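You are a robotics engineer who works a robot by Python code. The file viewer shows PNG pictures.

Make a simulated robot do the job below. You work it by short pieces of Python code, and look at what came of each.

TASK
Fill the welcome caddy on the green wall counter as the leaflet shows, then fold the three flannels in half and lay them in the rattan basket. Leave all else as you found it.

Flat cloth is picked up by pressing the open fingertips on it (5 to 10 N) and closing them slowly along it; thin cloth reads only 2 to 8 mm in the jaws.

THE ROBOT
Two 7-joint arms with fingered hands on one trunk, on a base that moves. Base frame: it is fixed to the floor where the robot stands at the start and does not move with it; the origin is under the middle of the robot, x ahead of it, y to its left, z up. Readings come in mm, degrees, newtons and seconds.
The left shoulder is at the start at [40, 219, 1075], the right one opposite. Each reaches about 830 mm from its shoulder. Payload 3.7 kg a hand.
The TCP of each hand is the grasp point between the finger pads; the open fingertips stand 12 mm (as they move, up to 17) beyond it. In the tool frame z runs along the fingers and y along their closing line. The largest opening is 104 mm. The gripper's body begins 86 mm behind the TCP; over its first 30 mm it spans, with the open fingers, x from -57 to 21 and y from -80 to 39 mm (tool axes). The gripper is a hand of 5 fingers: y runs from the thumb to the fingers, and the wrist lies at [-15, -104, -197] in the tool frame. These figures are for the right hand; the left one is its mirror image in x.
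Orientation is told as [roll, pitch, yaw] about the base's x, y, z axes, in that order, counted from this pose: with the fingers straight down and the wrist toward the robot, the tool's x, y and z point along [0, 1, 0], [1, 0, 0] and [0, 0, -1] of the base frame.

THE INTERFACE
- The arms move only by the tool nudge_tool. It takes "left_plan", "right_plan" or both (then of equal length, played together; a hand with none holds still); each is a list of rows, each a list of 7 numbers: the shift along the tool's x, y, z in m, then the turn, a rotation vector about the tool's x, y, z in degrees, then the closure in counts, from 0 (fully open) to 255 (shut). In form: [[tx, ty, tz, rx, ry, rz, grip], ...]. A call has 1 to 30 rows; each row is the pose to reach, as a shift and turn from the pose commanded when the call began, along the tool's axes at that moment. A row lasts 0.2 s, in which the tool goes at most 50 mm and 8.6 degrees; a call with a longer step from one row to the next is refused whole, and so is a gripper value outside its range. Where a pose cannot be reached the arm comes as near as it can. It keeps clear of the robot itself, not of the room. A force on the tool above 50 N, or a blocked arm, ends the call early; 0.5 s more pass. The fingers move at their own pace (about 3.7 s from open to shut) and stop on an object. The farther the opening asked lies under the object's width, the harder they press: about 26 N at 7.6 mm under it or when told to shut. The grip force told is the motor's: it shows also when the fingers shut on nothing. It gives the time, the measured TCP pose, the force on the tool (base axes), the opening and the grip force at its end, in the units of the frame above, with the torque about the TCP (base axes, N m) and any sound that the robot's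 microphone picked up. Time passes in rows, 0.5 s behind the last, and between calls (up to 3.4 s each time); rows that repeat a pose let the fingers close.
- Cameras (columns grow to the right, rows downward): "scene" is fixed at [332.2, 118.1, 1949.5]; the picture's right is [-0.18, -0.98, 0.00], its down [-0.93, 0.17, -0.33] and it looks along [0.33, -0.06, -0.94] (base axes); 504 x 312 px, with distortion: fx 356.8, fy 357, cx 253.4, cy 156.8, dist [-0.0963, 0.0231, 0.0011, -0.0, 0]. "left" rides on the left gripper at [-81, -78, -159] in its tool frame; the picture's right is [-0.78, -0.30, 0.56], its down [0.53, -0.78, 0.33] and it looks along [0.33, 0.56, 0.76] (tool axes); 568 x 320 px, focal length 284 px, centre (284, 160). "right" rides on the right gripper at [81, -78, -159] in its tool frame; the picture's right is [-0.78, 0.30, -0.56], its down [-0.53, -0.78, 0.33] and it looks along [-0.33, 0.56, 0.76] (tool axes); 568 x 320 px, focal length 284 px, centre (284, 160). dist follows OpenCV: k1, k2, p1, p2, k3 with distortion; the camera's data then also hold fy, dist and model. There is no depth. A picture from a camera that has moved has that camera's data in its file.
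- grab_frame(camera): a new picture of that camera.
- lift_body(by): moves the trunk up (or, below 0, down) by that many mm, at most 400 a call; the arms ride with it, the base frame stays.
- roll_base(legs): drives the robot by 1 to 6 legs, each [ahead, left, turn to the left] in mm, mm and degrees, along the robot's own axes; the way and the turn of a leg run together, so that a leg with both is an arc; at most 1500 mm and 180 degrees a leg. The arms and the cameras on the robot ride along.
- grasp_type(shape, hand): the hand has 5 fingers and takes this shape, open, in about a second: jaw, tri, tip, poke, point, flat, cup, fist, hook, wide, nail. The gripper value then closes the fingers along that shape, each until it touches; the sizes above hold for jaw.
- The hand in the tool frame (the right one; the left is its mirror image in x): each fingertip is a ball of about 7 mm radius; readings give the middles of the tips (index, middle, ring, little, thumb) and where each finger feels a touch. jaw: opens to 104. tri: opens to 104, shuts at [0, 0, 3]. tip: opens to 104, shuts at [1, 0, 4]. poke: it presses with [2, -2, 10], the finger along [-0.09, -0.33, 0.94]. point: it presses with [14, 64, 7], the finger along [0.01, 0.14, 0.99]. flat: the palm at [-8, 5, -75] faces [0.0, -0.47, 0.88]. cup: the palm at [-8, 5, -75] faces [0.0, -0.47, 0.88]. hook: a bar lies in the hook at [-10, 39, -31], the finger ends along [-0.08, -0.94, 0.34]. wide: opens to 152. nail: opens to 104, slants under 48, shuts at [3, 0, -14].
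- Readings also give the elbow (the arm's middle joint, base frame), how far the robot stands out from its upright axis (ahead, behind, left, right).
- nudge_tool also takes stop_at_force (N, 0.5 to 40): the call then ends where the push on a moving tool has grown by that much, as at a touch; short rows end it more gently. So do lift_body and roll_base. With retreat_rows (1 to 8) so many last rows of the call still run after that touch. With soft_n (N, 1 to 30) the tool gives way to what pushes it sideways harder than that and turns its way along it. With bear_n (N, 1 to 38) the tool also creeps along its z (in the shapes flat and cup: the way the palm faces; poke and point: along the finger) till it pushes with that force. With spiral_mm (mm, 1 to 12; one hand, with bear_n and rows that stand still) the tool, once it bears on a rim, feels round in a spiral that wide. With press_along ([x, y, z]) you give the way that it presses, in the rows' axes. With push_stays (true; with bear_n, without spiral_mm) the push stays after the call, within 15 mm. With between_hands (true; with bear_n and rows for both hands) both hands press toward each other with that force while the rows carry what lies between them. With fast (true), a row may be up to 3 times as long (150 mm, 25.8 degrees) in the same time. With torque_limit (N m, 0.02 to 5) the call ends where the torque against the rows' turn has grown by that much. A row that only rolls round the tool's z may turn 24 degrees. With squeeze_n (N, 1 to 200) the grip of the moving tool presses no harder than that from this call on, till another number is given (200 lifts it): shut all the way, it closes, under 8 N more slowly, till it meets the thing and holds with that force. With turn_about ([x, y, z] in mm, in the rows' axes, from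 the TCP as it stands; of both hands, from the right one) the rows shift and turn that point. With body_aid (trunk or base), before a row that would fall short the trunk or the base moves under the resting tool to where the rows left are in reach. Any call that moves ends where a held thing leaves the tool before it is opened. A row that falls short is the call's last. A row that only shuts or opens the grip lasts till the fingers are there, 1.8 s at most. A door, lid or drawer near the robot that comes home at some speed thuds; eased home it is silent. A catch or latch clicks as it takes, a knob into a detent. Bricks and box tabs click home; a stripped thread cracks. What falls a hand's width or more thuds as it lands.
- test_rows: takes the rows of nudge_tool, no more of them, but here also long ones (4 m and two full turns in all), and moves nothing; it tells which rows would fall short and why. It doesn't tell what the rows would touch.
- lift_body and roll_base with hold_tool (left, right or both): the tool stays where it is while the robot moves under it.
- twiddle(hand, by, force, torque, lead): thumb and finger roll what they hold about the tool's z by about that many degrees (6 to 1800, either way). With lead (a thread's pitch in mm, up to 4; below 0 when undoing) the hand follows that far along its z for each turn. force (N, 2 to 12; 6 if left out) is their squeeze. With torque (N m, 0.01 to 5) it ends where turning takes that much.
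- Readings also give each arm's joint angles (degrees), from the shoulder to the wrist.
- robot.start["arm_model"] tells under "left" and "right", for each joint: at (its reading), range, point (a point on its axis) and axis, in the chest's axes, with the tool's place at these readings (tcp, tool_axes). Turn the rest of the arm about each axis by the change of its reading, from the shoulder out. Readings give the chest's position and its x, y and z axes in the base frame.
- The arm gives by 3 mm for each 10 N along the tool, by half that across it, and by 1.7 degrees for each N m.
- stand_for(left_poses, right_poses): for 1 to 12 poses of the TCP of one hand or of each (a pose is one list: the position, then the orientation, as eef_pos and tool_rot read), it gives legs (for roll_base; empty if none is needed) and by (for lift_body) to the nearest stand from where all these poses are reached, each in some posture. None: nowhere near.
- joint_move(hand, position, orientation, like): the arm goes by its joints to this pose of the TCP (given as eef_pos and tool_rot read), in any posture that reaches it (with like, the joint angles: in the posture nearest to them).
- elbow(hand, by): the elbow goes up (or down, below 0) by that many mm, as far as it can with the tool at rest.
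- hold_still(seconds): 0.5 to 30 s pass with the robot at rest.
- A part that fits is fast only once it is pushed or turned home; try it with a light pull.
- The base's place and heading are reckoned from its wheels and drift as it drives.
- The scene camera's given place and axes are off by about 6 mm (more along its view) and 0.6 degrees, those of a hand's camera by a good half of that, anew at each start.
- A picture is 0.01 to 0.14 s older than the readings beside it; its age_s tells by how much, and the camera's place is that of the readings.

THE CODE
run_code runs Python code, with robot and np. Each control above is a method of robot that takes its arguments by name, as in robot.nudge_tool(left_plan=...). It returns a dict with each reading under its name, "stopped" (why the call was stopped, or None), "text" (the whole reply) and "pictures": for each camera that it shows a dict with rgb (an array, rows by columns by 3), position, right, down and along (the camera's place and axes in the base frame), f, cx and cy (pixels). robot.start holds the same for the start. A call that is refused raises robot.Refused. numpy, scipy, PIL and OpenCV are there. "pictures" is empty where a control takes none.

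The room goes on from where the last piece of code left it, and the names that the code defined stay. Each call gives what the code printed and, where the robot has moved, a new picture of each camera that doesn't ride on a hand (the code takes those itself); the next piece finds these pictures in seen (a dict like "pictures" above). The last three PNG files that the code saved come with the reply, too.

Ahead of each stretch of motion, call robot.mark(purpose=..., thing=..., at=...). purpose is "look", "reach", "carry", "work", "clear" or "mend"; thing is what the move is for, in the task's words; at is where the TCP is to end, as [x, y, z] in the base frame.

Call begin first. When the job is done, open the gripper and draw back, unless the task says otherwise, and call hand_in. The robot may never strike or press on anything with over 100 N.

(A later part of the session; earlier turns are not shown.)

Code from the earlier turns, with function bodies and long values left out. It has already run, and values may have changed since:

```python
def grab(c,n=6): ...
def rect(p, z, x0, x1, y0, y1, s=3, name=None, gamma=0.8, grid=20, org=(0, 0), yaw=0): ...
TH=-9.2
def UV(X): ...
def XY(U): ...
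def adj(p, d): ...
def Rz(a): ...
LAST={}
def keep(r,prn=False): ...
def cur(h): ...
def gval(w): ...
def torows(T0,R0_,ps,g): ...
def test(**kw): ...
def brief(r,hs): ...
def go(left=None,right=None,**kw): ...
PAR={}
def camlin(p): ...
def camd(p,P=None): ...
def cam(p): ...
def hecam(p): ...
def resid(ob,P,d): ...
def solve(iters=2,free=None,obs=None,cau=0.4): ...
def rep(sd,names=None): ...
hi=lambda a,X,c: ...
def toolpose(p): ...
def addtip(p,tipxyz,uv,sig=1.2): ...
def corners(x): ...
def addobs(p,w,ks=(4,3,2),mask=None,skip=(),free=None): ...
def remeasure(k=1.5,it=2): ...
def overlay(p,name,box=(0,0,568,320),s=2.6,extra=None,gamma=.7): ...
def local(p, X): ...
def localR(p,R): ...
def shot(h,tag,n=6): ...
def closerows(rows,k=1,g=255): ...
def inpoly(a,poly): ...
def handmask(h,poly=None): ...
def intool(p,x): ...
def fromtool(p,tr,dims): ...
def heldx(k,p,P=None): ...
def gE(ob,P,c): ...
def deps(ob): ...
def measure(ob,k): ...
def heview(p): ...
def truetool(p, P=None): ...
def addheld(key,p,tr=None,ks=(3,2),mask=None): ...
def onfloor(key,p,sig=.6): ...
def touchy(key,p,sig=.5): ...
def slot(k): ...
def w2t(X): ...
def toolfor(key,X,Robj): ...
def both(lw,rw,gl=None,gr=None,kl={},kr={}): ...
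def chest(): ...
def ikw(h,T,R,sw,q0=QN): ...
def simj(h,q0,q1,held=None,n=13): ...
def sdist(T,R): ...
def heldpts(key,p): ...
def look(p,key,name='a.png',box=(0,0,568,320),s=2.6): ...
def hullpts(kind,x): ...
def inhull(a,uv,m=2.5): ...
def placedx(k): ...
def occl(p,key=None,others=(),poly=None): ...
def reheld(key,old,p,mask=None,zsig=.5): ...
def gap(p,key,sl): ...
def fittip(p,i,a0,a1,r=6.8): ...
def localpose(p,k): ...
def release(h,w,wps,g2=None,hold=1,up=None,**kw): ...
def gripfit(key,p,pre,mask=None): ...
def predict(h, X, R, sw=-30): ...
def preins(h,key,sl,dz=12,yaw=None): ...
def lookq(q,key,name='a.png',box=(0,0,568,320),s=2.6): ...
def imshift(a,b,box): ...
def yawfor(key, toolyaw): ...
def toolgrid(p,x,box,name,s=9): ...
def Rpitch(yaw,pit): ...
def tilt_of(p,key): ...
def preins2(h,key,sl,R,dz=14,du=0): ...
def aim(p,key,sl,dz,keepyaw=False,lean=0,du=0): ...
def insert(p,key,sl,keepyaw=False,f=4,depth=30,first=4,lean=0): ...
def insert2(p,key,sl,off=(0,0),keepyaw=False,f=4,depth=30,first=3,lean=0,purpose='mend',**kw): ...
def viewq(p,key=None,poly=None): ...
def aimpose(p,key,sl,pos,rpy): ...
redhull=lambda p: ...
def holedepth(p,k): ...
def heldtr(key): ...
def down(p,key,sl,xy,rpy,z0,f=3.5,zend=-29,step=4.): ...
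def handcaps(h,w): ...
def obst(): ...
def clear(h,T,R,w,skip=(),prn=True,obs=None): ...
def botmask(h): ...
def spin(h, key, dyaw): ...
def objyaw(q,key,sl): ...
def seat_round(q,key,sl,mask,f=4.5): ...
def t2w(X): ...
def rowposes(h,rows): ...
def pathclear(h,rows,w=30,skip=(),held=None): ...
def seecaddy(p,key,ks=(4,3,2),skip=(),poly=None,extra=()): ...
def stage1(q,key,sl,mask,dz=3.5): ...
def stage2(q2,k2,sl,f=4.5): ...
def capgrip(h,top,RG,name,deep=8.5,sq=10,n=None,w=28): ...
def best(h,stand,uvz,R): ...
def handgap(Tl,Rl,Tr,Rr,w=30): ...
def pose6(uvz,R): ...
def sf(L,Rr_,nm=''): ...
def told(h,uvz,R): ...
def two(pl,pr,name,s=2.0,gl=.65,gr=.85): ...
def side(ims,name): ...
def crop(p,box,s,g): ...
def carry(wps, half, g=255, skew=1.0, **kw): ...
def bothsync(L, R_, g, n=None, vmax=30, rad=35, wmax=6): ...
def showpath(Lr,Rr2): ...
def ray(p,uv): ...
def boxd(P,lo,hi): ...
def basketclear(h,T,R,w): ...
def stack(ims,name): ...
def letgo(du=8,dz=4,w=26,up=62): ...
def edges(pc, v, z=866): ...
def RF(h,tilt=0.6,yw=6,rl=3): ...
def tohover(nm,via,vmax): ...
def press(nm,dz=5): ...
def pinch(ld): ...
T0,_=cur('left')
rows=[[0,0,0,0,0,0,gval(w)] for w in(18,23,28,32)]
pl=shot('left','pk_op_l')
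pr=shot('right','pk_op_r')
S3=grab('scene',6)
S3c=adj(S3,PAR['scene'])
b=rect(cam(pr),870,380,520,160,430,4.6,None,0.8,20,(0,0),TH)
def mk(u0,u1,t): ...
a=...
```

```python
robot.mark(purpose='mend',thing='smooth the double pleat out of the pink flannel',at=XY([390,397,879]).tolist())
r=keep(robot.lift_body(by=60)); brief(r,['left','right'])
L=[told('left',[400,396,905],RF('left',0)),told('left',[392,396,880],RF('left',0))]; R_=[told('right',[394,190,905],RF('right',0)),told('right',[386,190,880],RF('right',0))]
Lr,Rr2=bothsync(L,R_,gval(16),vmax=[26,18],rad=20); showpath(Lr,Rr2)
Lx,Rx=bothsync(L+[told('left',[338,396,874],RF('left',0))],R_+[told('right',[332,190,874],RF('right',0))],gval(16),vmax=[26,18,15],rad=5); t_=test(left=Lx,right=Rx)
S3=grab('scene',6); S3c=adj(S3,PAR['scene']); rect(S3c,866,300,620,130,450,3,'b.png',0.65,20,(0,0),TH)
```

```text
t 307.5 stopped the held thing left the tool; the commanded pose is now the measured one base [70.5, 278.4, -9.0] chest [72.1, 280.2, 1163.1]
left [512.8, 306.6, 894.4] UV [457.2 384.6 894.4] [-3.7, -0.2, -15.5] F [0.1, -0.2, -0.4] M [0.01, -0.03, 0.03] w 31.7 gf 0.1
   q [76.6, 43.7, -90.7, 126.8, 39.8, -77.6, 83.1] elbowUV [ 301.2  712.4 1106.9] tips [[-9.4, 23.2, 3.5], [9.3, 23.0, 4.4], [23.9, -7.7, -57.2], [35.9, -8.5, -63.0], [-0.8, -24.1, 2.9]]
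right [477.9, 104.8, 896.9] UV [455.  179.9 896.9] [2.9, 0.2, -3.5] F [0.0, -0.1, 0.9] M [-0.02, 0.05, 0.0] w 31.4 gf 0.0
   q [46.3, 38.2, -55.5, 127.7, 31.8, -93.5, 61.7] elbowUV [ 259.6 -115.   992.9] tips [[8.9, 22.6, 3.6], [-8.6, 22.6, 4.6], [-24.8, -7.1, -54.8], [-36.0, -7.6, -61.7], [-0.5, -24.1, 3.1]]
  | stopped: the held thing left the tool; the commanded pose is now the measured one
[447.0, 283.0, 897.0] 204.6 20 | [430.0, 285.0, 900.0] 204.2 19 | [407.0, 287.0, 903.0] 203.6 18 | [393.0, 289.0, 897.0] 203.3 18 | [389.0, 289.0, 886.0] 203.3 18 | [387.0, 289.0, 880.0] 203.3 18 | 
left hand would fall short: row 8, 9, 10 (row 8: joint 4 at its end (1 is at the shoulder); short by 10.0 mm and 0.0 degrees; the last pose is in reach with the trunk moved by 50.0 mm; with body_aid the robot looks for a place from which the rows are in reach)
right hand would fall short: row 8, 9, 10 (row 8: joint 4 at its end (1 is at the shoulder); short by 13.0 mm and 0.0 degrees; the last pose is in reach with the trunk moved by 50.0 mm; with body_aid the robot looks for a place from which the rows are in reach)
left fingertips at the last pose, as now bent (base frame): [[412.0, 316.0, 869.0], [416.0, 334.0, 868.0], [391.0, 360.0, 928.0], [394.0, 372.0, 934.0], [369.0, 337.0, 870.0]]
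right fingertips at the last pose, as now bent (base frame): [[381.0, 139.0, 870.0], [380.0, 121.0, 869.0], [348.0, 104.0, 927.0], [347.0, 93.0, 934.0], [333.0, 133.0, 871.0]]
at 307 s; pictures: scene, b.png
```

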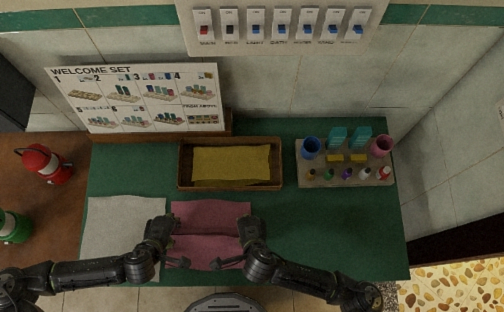

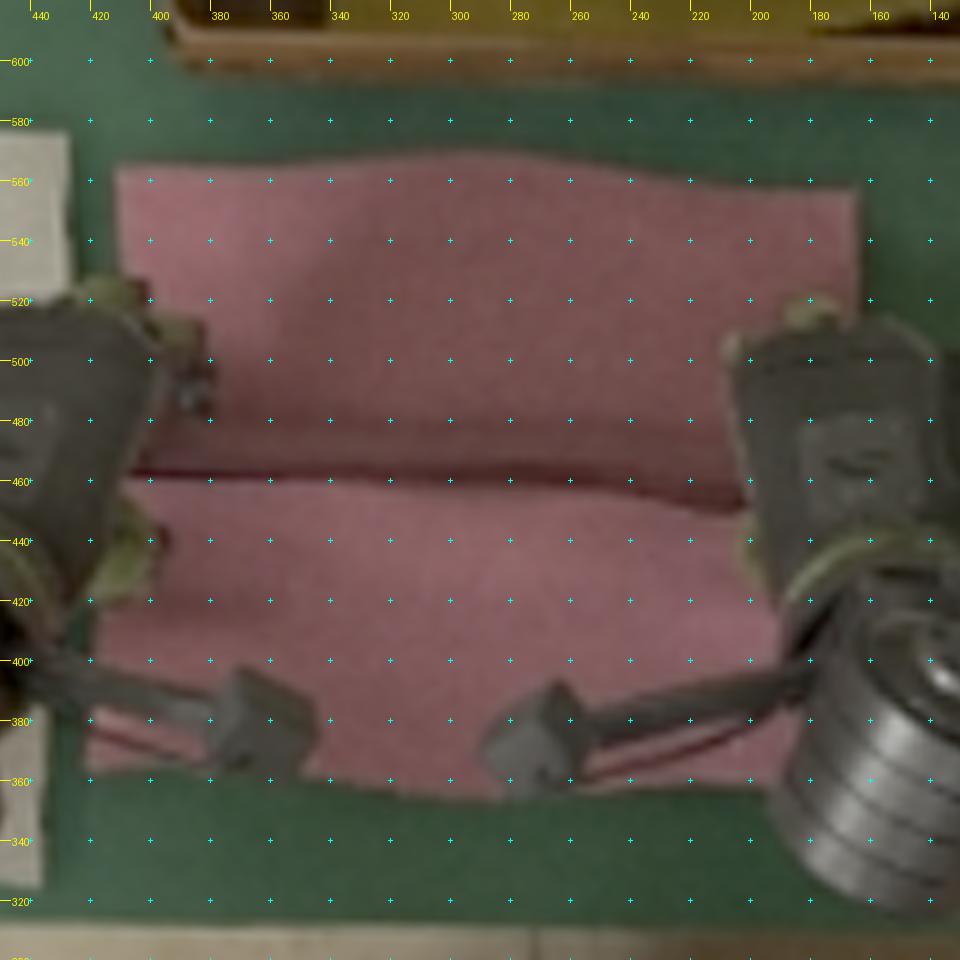

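```python
r=keep(robot.lift_body(by=40)); brief(r,[])
L=[told('left',[400,396,905],RF('left',0)),told('left',[392,396,880],RF('left',0))]; R_=[told('right',[394,190,905],RF('right',0)),told('right',[386,190,880],RF('right',0))]
Lr,Rr2=bothsync(L,R_,gval(16),vmax=[26,18],rad=20); showpath(Lr,Rr2)
Lx,Rx=bothsync(L+[told('left',[338,396,874],RF('left',0))],R_+[told('right',[332,190,874],RF('right',0))],gval(16),vmax=[26,18,15],rad=5); t_=test(left=Lx,right=Rx)
if 'every row is in reach' in t_['text']:
    r=go(left=Lr,right=Rr2)
    pl=shot('left','pk_e_l'); pr=shot('right','pk_e_r'); two(pl,pr,'a.png'); camlin(pl); camlin(pr)
    for p in(pl,pr): print(UV(truetool(p)[0]))
```

```text
t 308.6 stopped None base [70.4, 278.4, -9.0] chest [72.4, 280.1, 1203.5]
[448.0, 284.0, 931.0] 205.0 20 | [431.0, 285.0, 922.0] 204.4 19 | [409.0, 287.0, 911.0] 203.7 19 | [393.0, 288.0, 898.0] 203.3 18 | [389.0, 288.0, 886.0] 203.3 18 | [387.0, 288.0, 880.0] 203.3 18 | 
every row is in reach
left fingertips at the last pose, as now bent (base frame): [[411.0, 316.0, 870.0], [416.0, 333.0, 869.0], [392.0, 359.0, 928.0], [393.0, 371.0, 934.0], [368.0, 337.0, 871.0]]
right fingertips at the last pose, as now bent (base frame): [[381.0, 139.0, 871.0], [380.0, 121.0, 870.0], [348.0, 104.0, 928.0], [347.0, 93.0, 934.0], [334.0, 133.0, 871.0]]
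t 310.2 stopped None base [70.4, 278.4, -9.0] chest [71.8, 280.2, 1203.3]
left [444.6, 322.6, 880.3] UV [387.3 389.5 880.3] [-3.3, 0.2, -15.4] F [0.0, -0.1, 0.1] M [0.03, -0.01, 0.03] w 13.1 gf 0.0
   q [67.3, 45.3, -97.5, 135.9, 24.8, -81.8, 92.0] elbowUV [ 282.   718.3 1110. ] tips [[-8.8, 15.1, 2.9], [9.6, 15.8, 3.7], [26.0, -7.6, -54.7], [36.7, -7.3, -62.0], [-0.1, -15.9, 3.0]]
right [410.6, 122.2, 880.8] UV [385.8 186.3 880.8] [2.8, -0.4, -3.5] F [-0.3, 0.0, 0.2] M [-0.01, -0.02, 0.0] w 14.4 gf 0.1
   q [34.9, 40.8, -63.4, 136.4, 16.8, -92.2, 68.8] elbowUV [ 215.7 -124.9 1002.1] tips [[9.2, 15.0, 3.1], [-8.7, 15.1, 4.2], [-24.8, -6.2, -55.3], [-37.0, -7.8, -62.3], [0.3, -14.8, 3.2]]
  | left joints allow a turn about the tool's z of: [60.0, -80.0] | right joints allow a turn about the tool's z of: [30.0, -260.0]
[391.7 395.4 881.3]
[386.1 189.4 880.7]
at 310 s; pictures: scene, a.png
```

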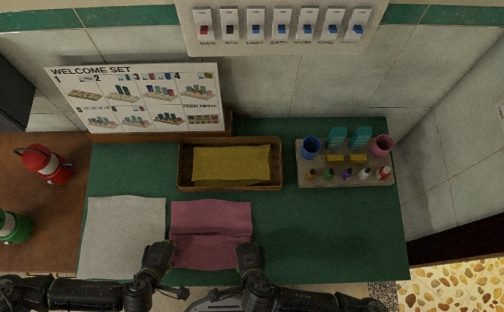

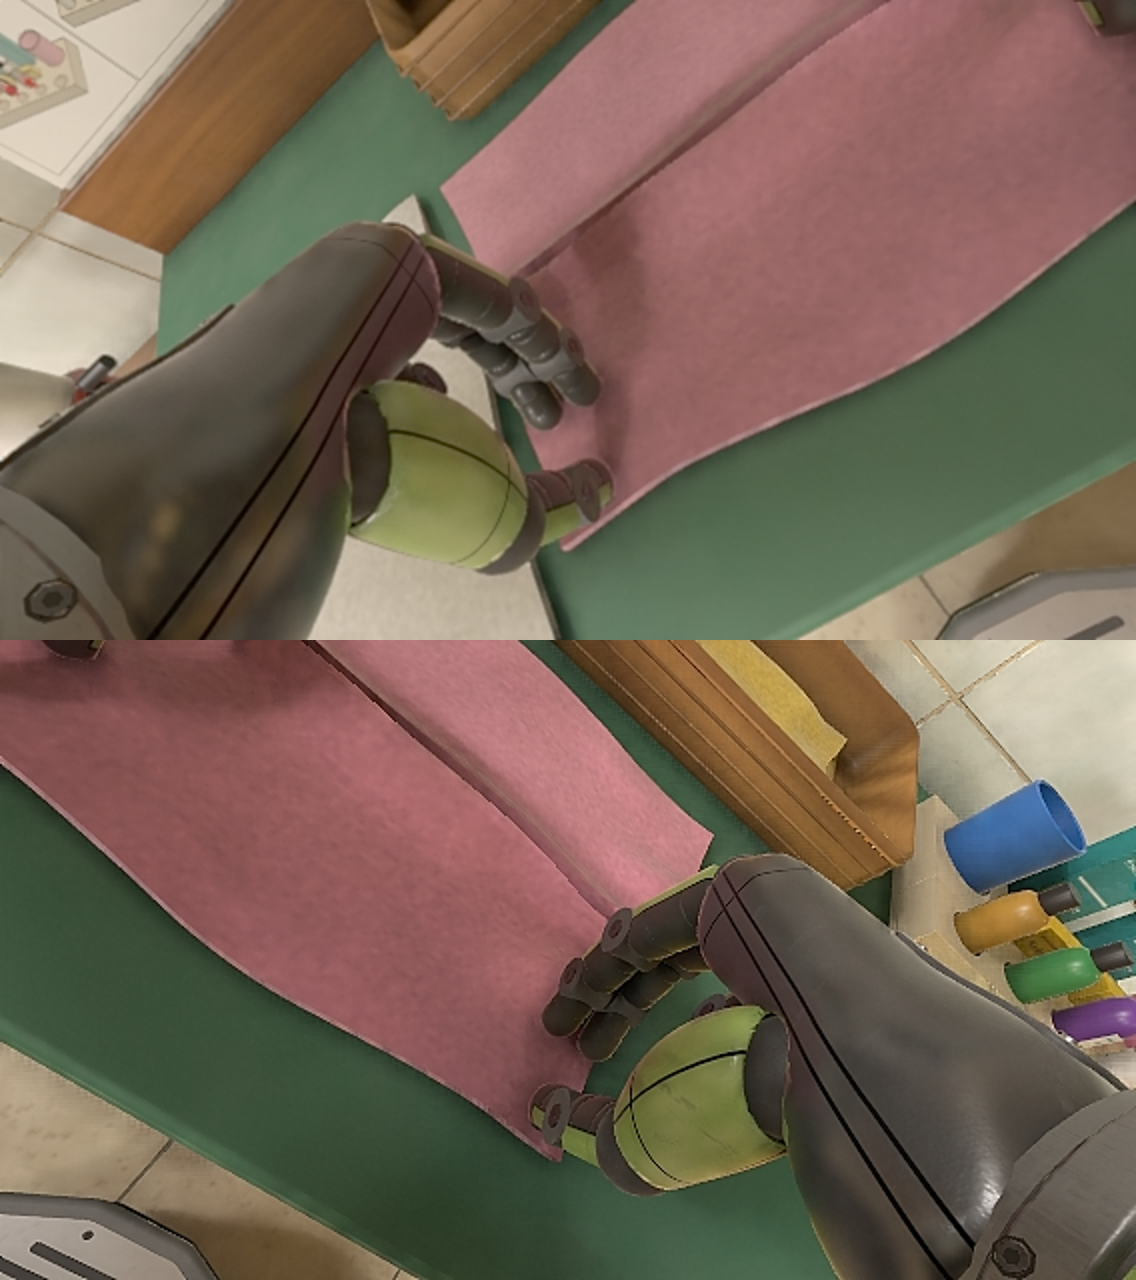

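```python
RW={}
for h,dv in(('left',0),('right',3)):
    T0,R0_=cur(h); ps=[(T0+XY([0,dv*.7,-3]),R0_)]+[(T0+XY([0,dv,-5]),R0_)]*2+[(T0+XY([-d,dv,-5]),R0_) for d in(4,12,22,32,42,49,52)]
    RW[h]=torows(T0,R0_,ps,gval(16))
robot.mark(purpose='mend',thing='smooth the double pleat out of the pink flannel',at=XY([338,396,875]).tolist())
r=go(left=RW['left'],right=RW['right'],bear_n=4)
pl=shot('left','pk_f_l'); pr=shot('right','pk_f_r'); two(pl,pr,'a.png'); camlin(pl); camlin(pr)
for p in(pl,pr): print(UV(truetool(p)[0]))
S3=grab('scene',6); S3c=adj(S3,PAR['scene']); rect(S3c,866,290,620,130,450,3,'b.png',0.65,20,(0,0),TH)
```

```text
t 312.7 stopped None base [70.4, 278.4, -9.0] chest [71.7, 280.2, 1203.4]
left [394.4, 330.5, 873.6] UV [336.5 389.3 873.6] [-3.4, -0.3, -15.4] F [3.3, 0.0, 5.4] M [0.0, -0.08, 0.02] w 14.1 gf 0.0
   q [61.5, 44.9, -100.2, 143.5, 16.1, -89.4, 96.3] elbowUV [ 271.8  717.6 1086.9] tips [[-8.1, 12.0, 4.3], [8.4, 12.3, 3.1], [25.3, -5.9, -62.2], [36.2, -7.0, -69.1], [-1.2, -11.1, 1.1]]
right [360.9, 133.9, 873.6] UV [334.8 189.9 873.6] [2.9, -0.5, -3.5] F [1.0, -0.1, 3.9] M [-0.04, 0.0, -0.01] w 13.4 gf 1.6
   q [29.0, 40.8, -67.6, 143.5, 8.2, -96.8, 72.0] elbowUV [ 192.6 -124.9  986.8] tips [[7.8, 10.7, 2.9], [-8.2, 12.3, 2.4], [-25.5, -7.5, -61.7], [-35.8, -8.4, -66.8], [1.2, -7.6, 1.1]]
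  | left joints allow a turn about the tool's z of: [70.0, -60.0] | right joints allow a turn about the tool's z of: [20.0, -280.0]
[340.7 394.8 874.9]
[335.2 192.8 873.7]
at 313 s; pictures: scene, a.png, b.png
```

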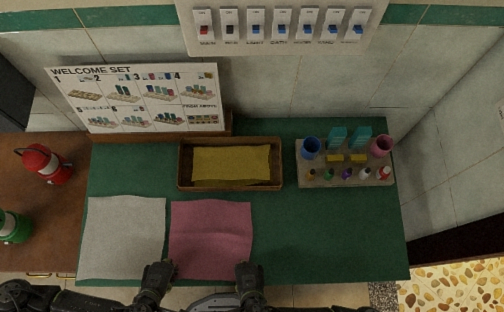

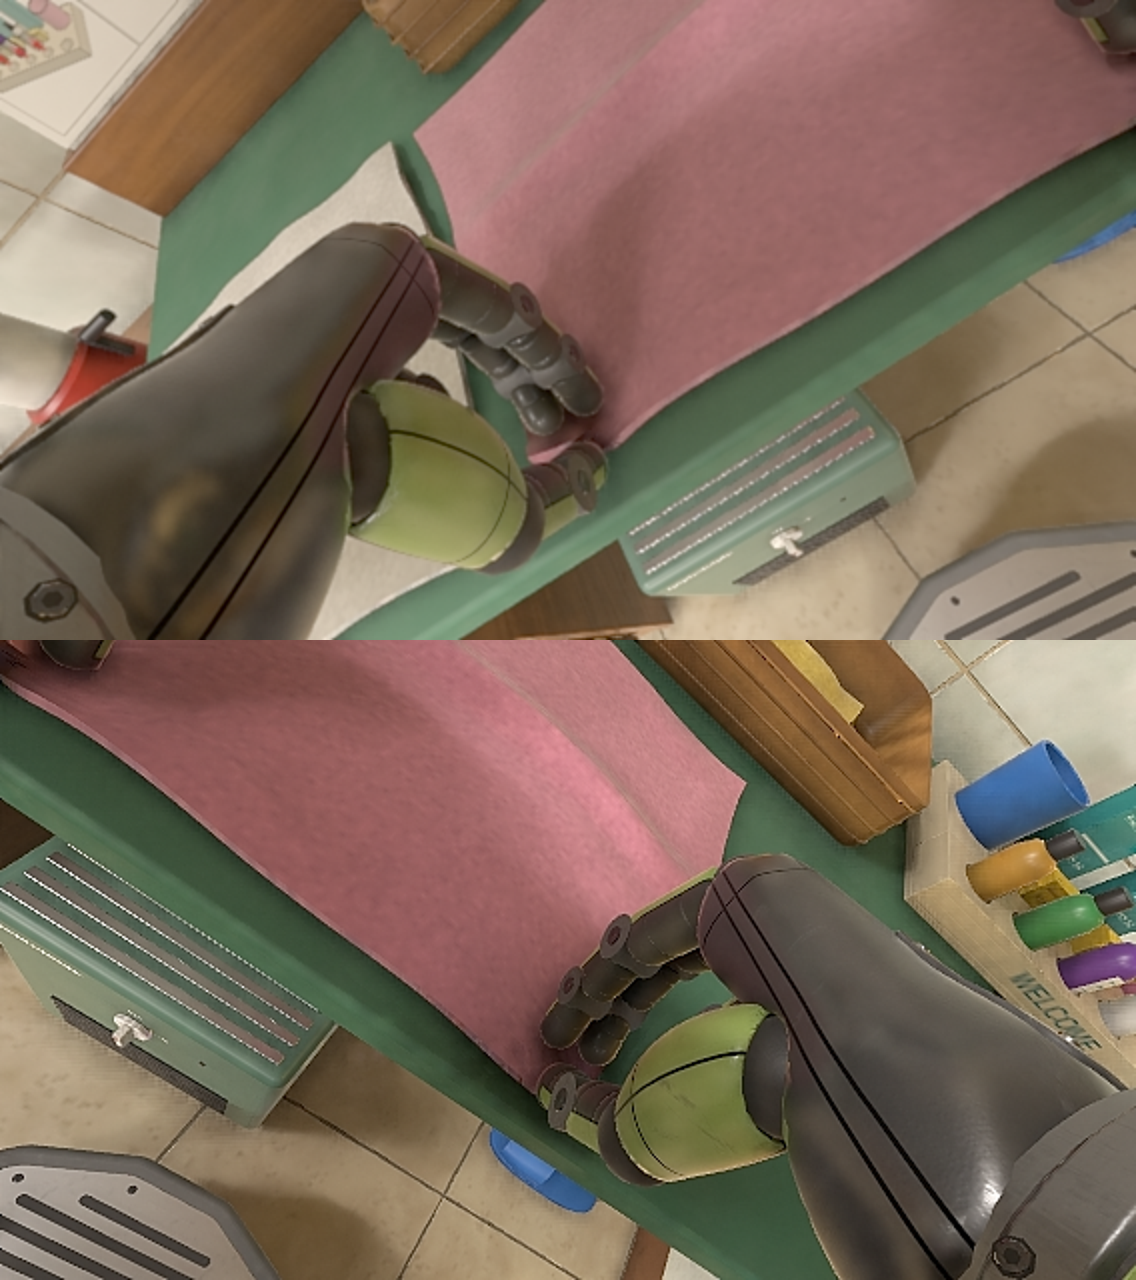

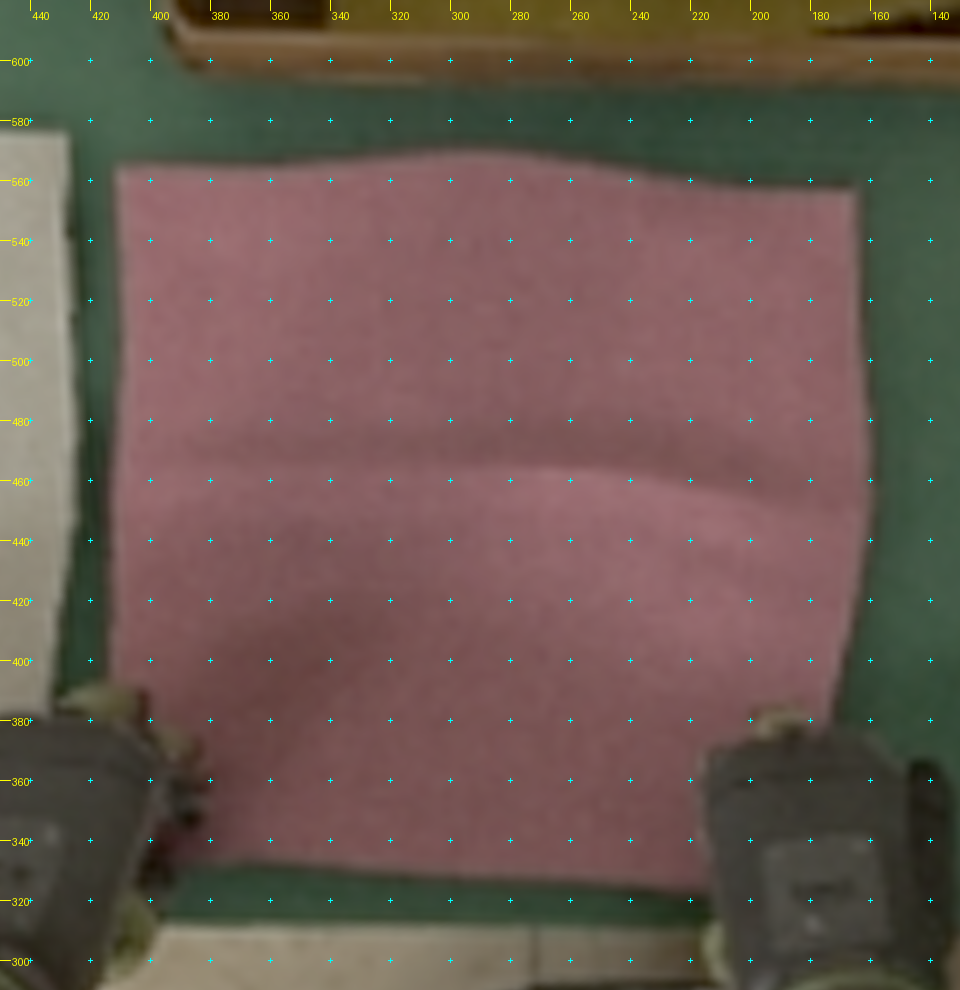

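```python
Tl,Rl=cur('left'); Tr,Rr=cur('right')
L=[(Tl+XY([2,0,20]),Rl),told('left',[440,391,904],RF('left')),told('left',[453.5,391,886],RF('left'))]
R_=[(Tr+XY([2,0,20]),Rr),told('right',[432,184,904],RF('right',0)),told('right',[444.5,184,886],RF('right',0))]
Lr,Rr2=bothsync(L,R_,gval(34),vmax=[14,30,16],rad=12); showpath(Lr,Rr2)
for rw in(Lr,Rr2): rw[0][6]=gval(20)
t_=test(left=Lr,right=Rr2); assert 'every row is in reach' in t_['text']
robot.mark(purpose='reach',thing='pink flannel',at=L[-1][0].tolist())
r=go(left=Lr,right=Rr2)
pl=shot('left','pk_pre2_l'); pr=shot('right','pk_pre2_r'); two(pl,pr,'a.png'); camlin(pl); camlin(pr)
for p in(pl,pr): print(UV(truetool(p)[0]))
S3=grab('scene',6); S3c=adj(S3,PAR['scene']); rect(S3c,866,290,620,130,450,3,'b.png',0.65,20,(0,0),TH)
a=rect(cam(pl),866,300,620,130,450,2.4,None,0.65,20,(0,0),TH); b=rect(cam(pr),866,300,620,130,450,2.4,None,0.8,20,(0,0),TH); side([a,b],'c.png')
```

```text
[336.0, 290.0, 879.0] 199.4 14 | [338.0, 290.0, 889.0] 199.5 14 | [357.0, 288.0, 896.0] 200.4 15 | [385.0, 286.0, 899.0] 201.8 16 | [414.0, 284.0, 902.0] 203.2 18 | [436.0, 283.0, 900.0] 204.2 19 | [443.0, 283.0, 890.0] 204.2 19 | [447.0, 283.0, 886.0] 204.2 19 | 
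left hand would fall short: row 2 (row 2: joint 4 at its end (1 is at the shoulder); short by 8.0 mm and 0.0 degrees; another posture of the arm reaches the last pose; with body_aid the robot looks for a place from which the rows are in reach)
right hand would fall short: row 2 (row 2: joint 4 at its end (1 is at the shoulder); short by 10.0 mm and 0.0 degrees; another posture of the arm reaches the last pose; with body_aid the robot looks for a place from which the rows are in reach)
left fingertips at the last pose, as now bent (base frame): [[513.0, 296.0, 879.0], [518.0, 311.0, 879.0], [505.0, 336.0, 943.0], [508.0, 348.0, 948.0], [492.0, 310.0, 880.0]]
right fingertips at the last pose, as now bent (base frame): [[478.0, 114.0, 883.0], [479.0, 97.0, 882.0], [457.0, 80.0, 946.0], [457.0, 68.0, 952.0], [459.0, 108.0, 884.0]]
Traceback (most recent call last):
  File "code133", line 6, in <module>
    t_=test(left=Lr,right=Rr2); assert 'every row is in reach' in t_['text']
                                       ^^^^^^^^^^^^^^^^^^^^^^^^^^^^^^^^^^^^^
AssertionError
at 313 s; pictures: scene
```

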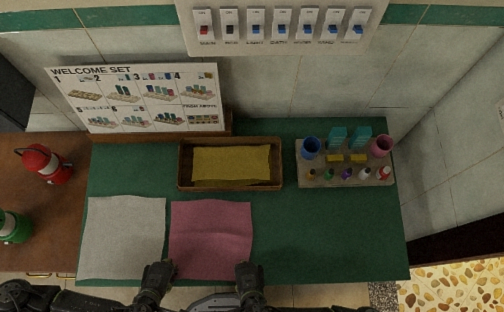

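```python
L=[(Tl+XY([17,0,19]),Rl),told('left',[440,391,904],RF('left')),told('left',[453.5,391,886],RF('left'))]
R_=[(Tr+XY([17,0,19]),Rr),told('right',[432,184,904],RF('right',0)),told('right',[444.5,184,886],RF('right',0))]
Lr,Rr2=bothsync(L,R_,gval(34),vmax=[16,30,16],rad=12); showpath(Lr,Rr2)
for rw in(Lr,Rr2): rw[0][6]=gval(20)
t_=test(left=Lr,right=Rr2); assert 'every row is in reach' in t_['text']
robot.mark(purpose='reach',thing='pink flannel',at=L[-1][0].tolist())
r=go(left=Lr,right=Rr2)
pl=shot('left','pk_pre2_l'); pr=shot('right','pk_pre2_r'); two(pl,pr,'a.png'); camlin(pl); camlin(pr)
for p in(pl,pr): print(UV(truetool(p)[0]))
S3=grab('scene',6); S3c=adj(S3,PAR['scene']); rect(S3c,866,290,620,130,450,3,'b.png',0.65,20,(0,0),TH)
a=rect(cam(pl),866,300,620,130,450,2.4,None,0.65,20,(0,0),TH); b=rect(cam(pr),866,300,620,130,450,2.4,None,0.8,20,(0,0),TH); side([a,b],'c.png')
```

```text
[339.0, 290.0, 878.0] 199.4 14 | [347.0, 290.0, 886.0] 199.4 14 | [364.0, 289.0, 894.0] 200.1 15 | [390.0, 286.0, 898.0] 201.7 16 | [417.0, 284.0, 902.0] 203.3 18 | [437.0, 283.0, 899.0] 204.2 19 | [443.0, 283.0, 890.0] 204.2 19 | [447.0, 283.0, 886.0] 204.2 19 | 
every row is in reach
left fingertips at the last pose, as now bent (base frame): [[513.0, 296.0, 879.0], [518.0, 311.0, 879.0], [505.0, 336.0, 943.0], [508.0, 348.0, 948.0], [492.0, 310.0, 880.0]]
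right fingertips at the last pose, as now bent (base frame): [[478.0, 114.0, 883.0], [479.0, 97.0, 882.0], [457.0, 80.0, 946.0], [457.0, 68.0, 952.0], [459.0, 108.0, 884.0]]
t 315.0 stopped None base [70.5, 278.4, -9.0] chest [71.9, 280.2, 1204.6]
left [503.5, 308.0, 882.2] UV [447.8 384.5 882.2] [-3.2, -0.2, -15.4] F [-0.3, -0.1, 0.1] M [0.03, -0.03, 0.04] w 35.5 gf 0.0
   q [68.9, 43.0, -93.5, 124.9, 30.0, -75.4, 85.1] elbowUV [ 293.3  709.  1114.9] tips [[-9.3, 24.9, 3.5], [9.2, 24.6, 4.6], [25.6, -6.6, -55.8], [36.6, -9.5, -61.9], [0.1, -25.3, 3.2]]
right [466.7, 107.3, 885.5] UV [443.5 180.5 885.5] [2.8, -0.3, -3.5] F [-0.2, 0.1, 0.0] M [-0.02, -0.02, -0.01] w 33.6 gf 0.2
   q [38.2, 39.1, -58.3, 126.6, 22.7, -87.1, 62.2] elbowUV [ 230.9 -117.7 1010.1] tips [[9.4, 23.7, 3.8], [-9.1, 23.5, 4.3], [-24.4, -6.4, -56.5], [-35.3, -8.3, -61.7], [0.1, -25.4, 3.1]]
  | left joints allow a turn about the tool's z of: [50.0, -100.0] | right joints allow a turn about the tool's z of: [90.0, -240.0]
[452.1 390.9 883.7]
[444.  183.8 885.6]
at 315 s; pictures: scene, a.png, b.png, c.png
```

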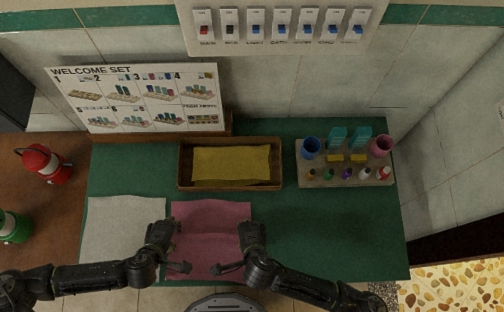

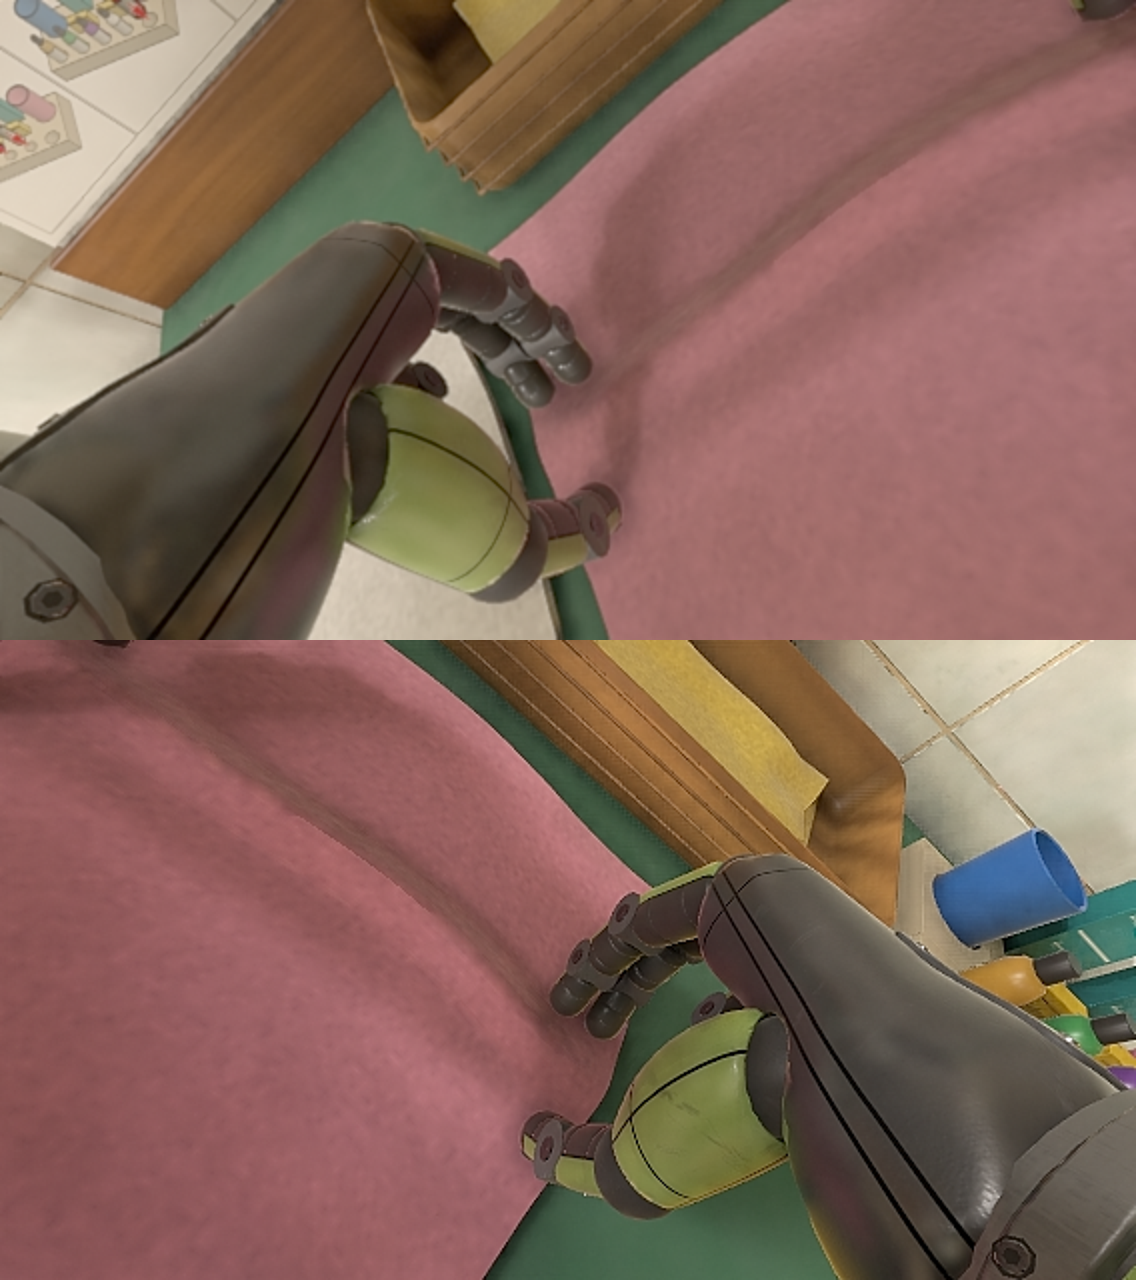

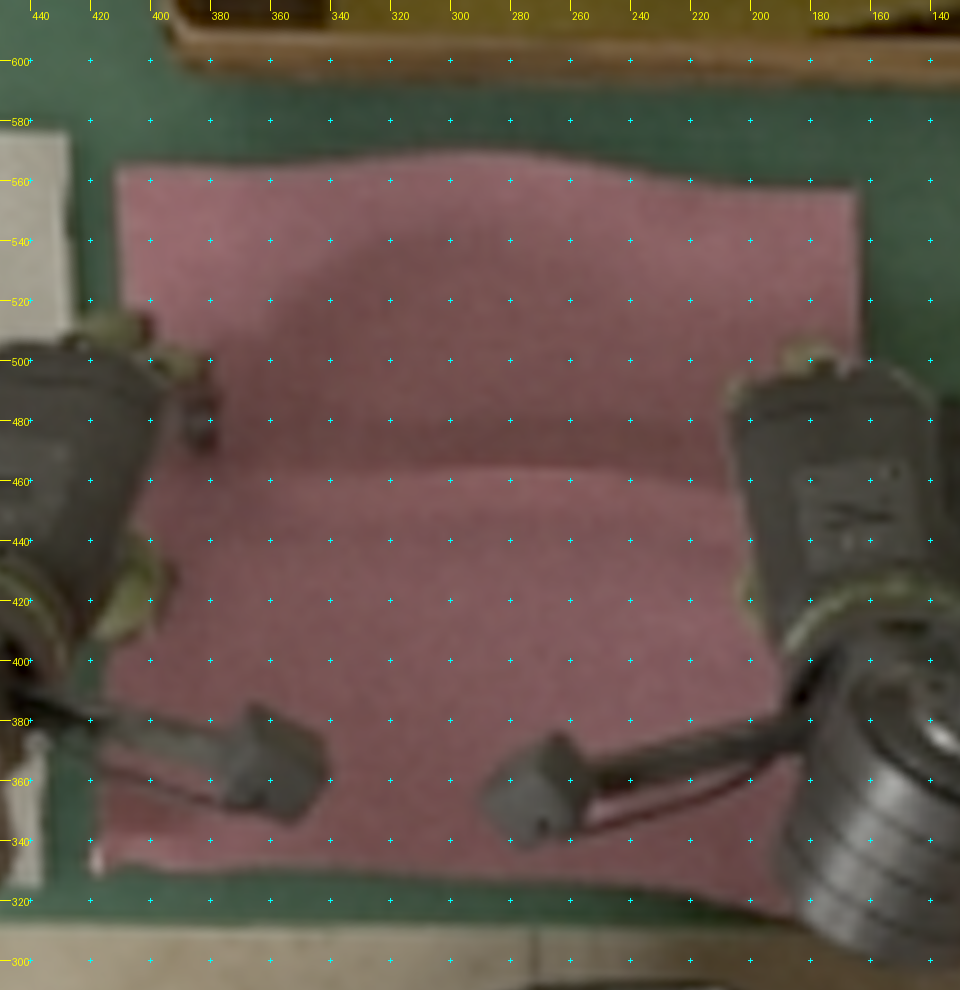

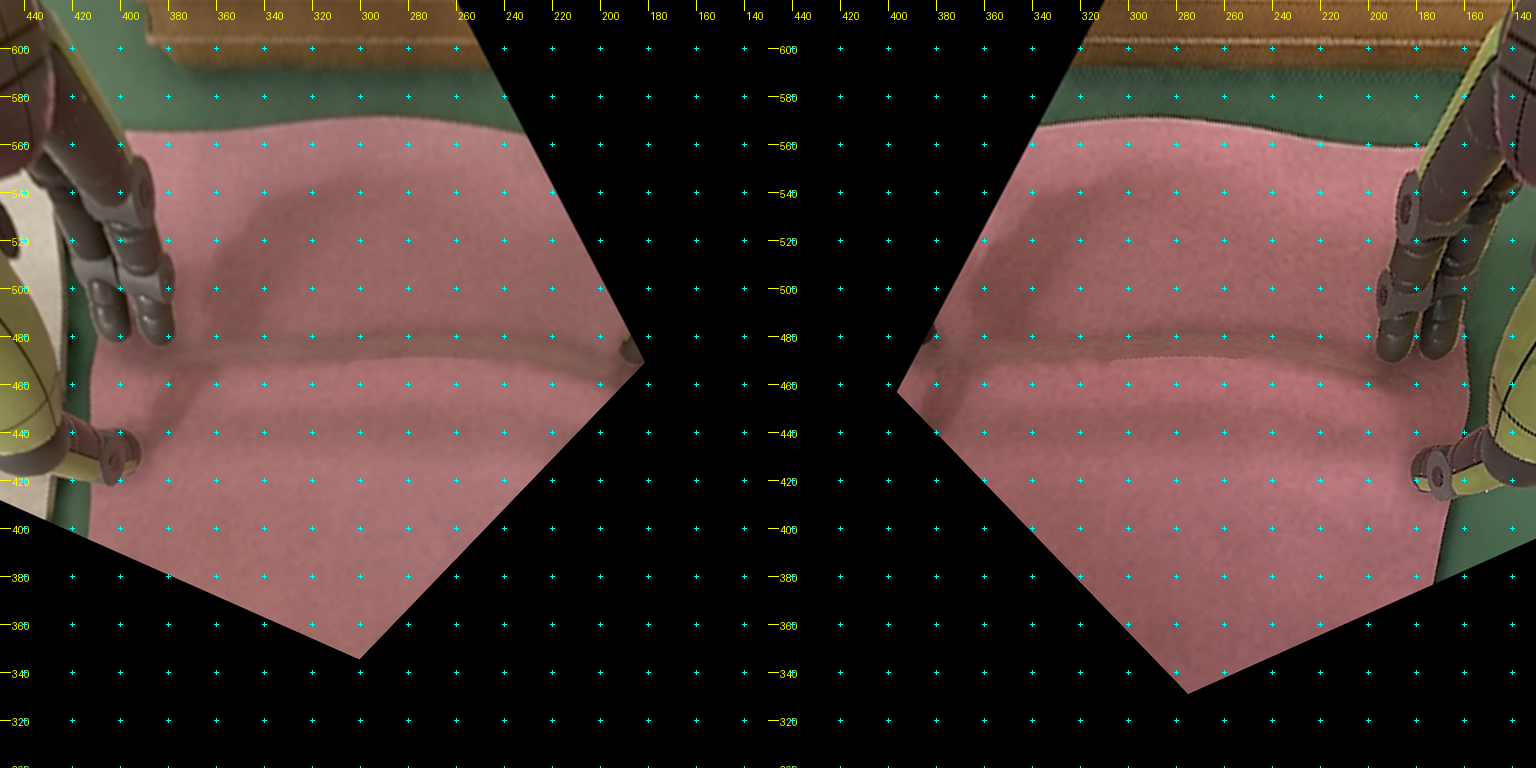

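```python
def press(nm,d,g):
    T0,_=cur('left'); robot.mark(purpose='work',thing='fold the %s flannel in half'%nm,at=(T0-[0,0,8]).tolist())
    M0={h:np.array(LAST[h+'_ft_torque']) for h in('left','right')}; F0={h:np.array(LAST[h+'_contact_force']) for h in('left','right')}; RW={}
    for h in('left','right'):
        T0,R0_=cur(h); D=np.array(d[h],float); RW[h]=torows(T0,R0_,[(T0+XY(D*[1,1,.5]),R0_)]+[(T0+XY(D),R0_)]*3,g)
    r=go(left=RW['left'],right=RW['right'],bear_n=7,squeeze_n=20); out={}
    for h in('left','right'):
        M=UV(np.array(r[h+'_ft_torque'])-M0[h]); F=UV(np.array(r[h+'_contact_force'])-F0[h]); out[h]=(-(M[1]+.011*F[0])/F[2]*1000,F[2]); print(h,'load centre along u, force',np.round(out[h],1))
    return out
ld=press('pink',{'left':(-3,-1,-6.5),'right':(-2,0,-8.5)},gval(34))
pl=shot('left','pk_pr2_l'); pr=shot('right','pk_pr2_r'); side([crop(pl,(235,140,395,320),4.8,.55),crop(pr,(175,140,335,320),4.8,.7)],'a.png')
```

```text
t 316.3 stopped None base [70.4, 278.4, -9.0] chest [70.3, 280.5, 1204.8]
left [499.7, 307.0, 873.1] UV [444.2 382.9 873.1] [-3.3, -0.3, -15.5] F [-1.4, 1.2, 7.7] M [0.07, 0.04, 0.01] w 32.6 gf 2.9
   q [67.4, 42.6, -93.9, 124.3, 28.2, -74.9, 85.6] elbowUV [ 291.6  706.7 1109. ] tips [[-8.1, 21.0, 3.4], [9.1, 22.5, 2.9], [24.7, -6.9, -57.4], [35.9, -8.2, -64.1], [-0.5, -22.9, 2.6]]
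right [464.9, 107.8, 874.7] UV [441.7 180.7 874.7] [2.8, -0.7, -3.5] F [-0.7, -0.5, 8.6] M [-0.05, 0.0, 0.0] w 34.9 gf 0.0
   q [36.7, 39.1, -59.0, 125.7, 20.8, -85.3, 62.3] elbowUV [ 225.7 -117.5 1005. ] tips [[8.0, 24.2, 4.3], [-9.1, 23.5, 4.3], [-24.4, -6.4, -56.5], [-35.3, -8.3, -61.7], [0.1, -25.4, 3.1]]
  | left joints allow a turn about the tool's z of: [50.0, -100.0] | right joints allow a turn about the tool's z of: [40.0, -240.0]
left load centre along u, force [-8.1  7.6]
right load centre along u, force [-1.2  8.6]
at 316 s; pictures: scene, a.png
```

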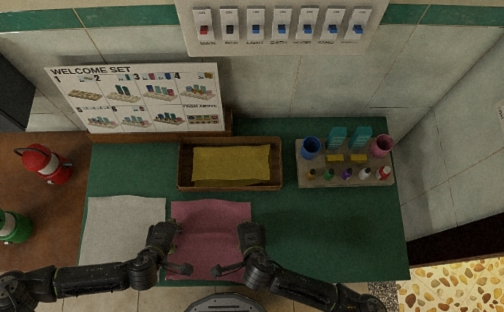

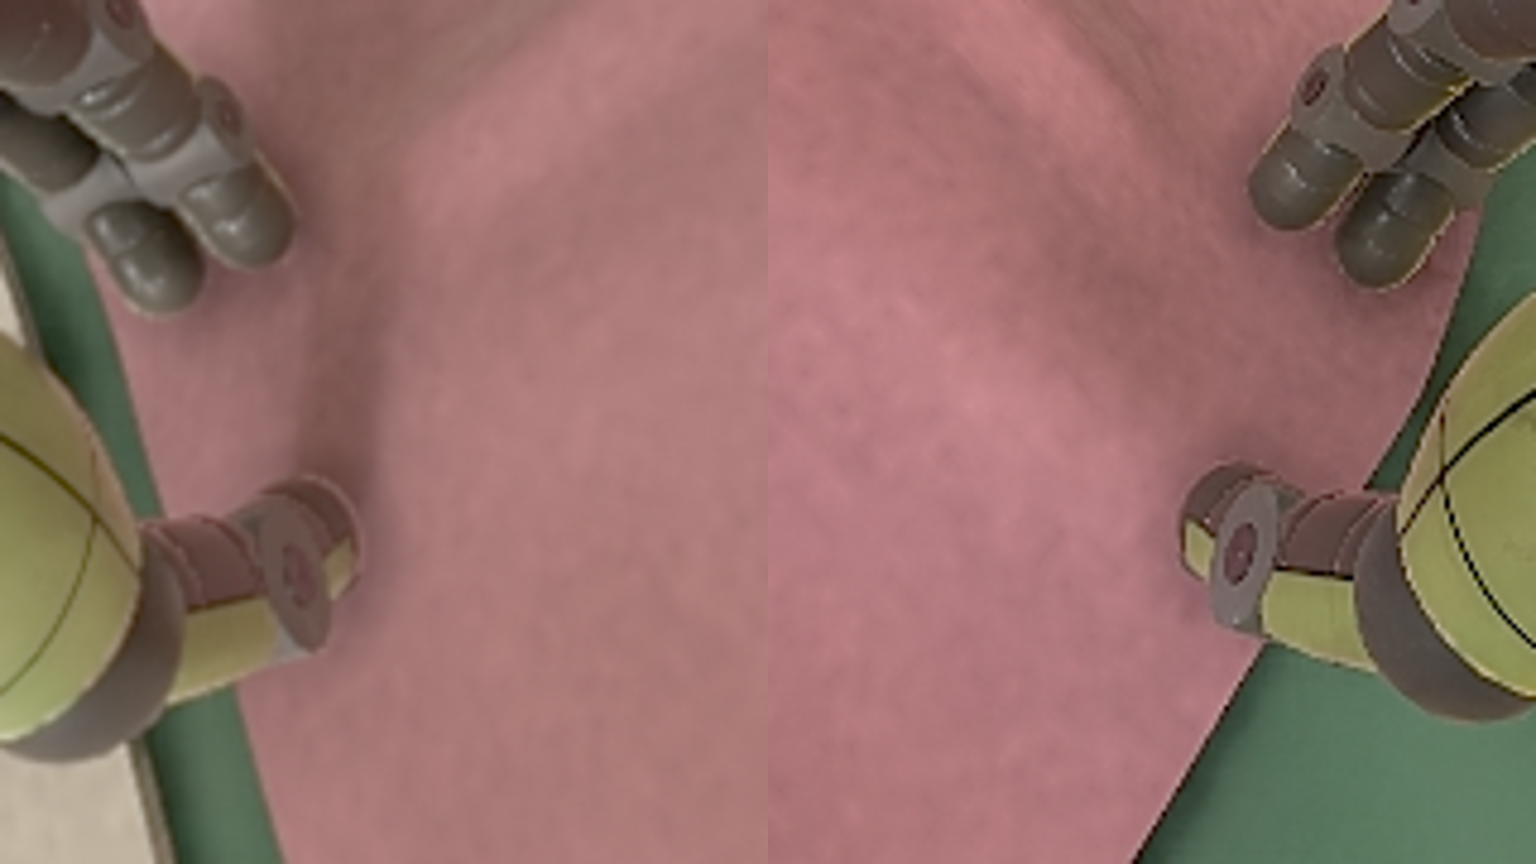

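```python
def pinch(ld,ws,k=.04):
    gs=[gval(w) for w in ws]+[255]*2; R2={}
    for h in('left','right'):
        a=float(np.clip(-ld[h][0]*k,-1.3,1.3)); R2[h]=[[0,0,0,round(a,2),0,0,g] for g in gs]
    return go(left=R2['left'],right=R2['right'],bear_n=7,squeeze_n=20)
r=pinch(ld,(30,26,22,18,14,9))
pl=shot('left','pk_pin2_l'); pr=shot('right','pk_pin2_r'); two(pl,pr,'a.png'); camlin(pl); camlin(pr)
for p in(pl,pr): print(UV(truetool(p)[0]))
S3=grab('scene',6); S3c=adj(S3,PAR['scene']); rect(S3c,866,300,620,130,450,3,'b.png',0.65,20,(0,0),TH)
side([crop(pl,(235,140,365,265),6,.55),crop(pr,(205,140,335,265),6,.7)],'c.png')
```

```text
t 319.9 stopped None base [70.5, 278.4, -9.0] chest [71.3, 280.3, 1204.6]
left [501.7, 306.0, 871.9] UV [446.3 382.3 871.9] [-3.4, -0.4, -15.5] F [2.9, 0.1, 7.0] M [0.01, -0.09, 0.05] w 10.2 gf 20.5
   q [67.1, 42.5, -93.8, 124.0, 28.0, -74.6, 85.5] elbowUV [ 291.8  706.6 1108.1] tips [[-9.0, 10.5, 2.9], [8.2, 9.7, 3.8], [25.0, -5.9, -64.2], [37.5, -6.5, -69.9], [-1.3, -4.8, 0.4]]
right [466.0, 107.7, 873.2] UV [442.8 180.8 873.2] [2.9, -0.8, -3.5] F [0.7, -0.8, 8.4] M [-0.06, -0.07, -0.01] w 9.9 gf 19.6
   q [36.4, 39.1, -59.0, 125.7, 20.4, -85.0, 62.3] elbowUV [ 224.7 -118.5 1005.2] tips [[8.2, 10.6, 2.9], [-9.1, 9.4, 1.8], [-24.7, -5.6, -64.0], [-37.0, -6.1, -69.7], [1.2, -6.5, 1.0]]
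  | left joints allow a turn about the tool's z of: [50.0, -100.0] | right joints allow a turn about the tool's z of: [40.0, -240.0]
[450.8 388.7 873.2]
[443.3 184.4 872.9]
at 320 s; pictures: scene, a.png, b.png, c.png
```

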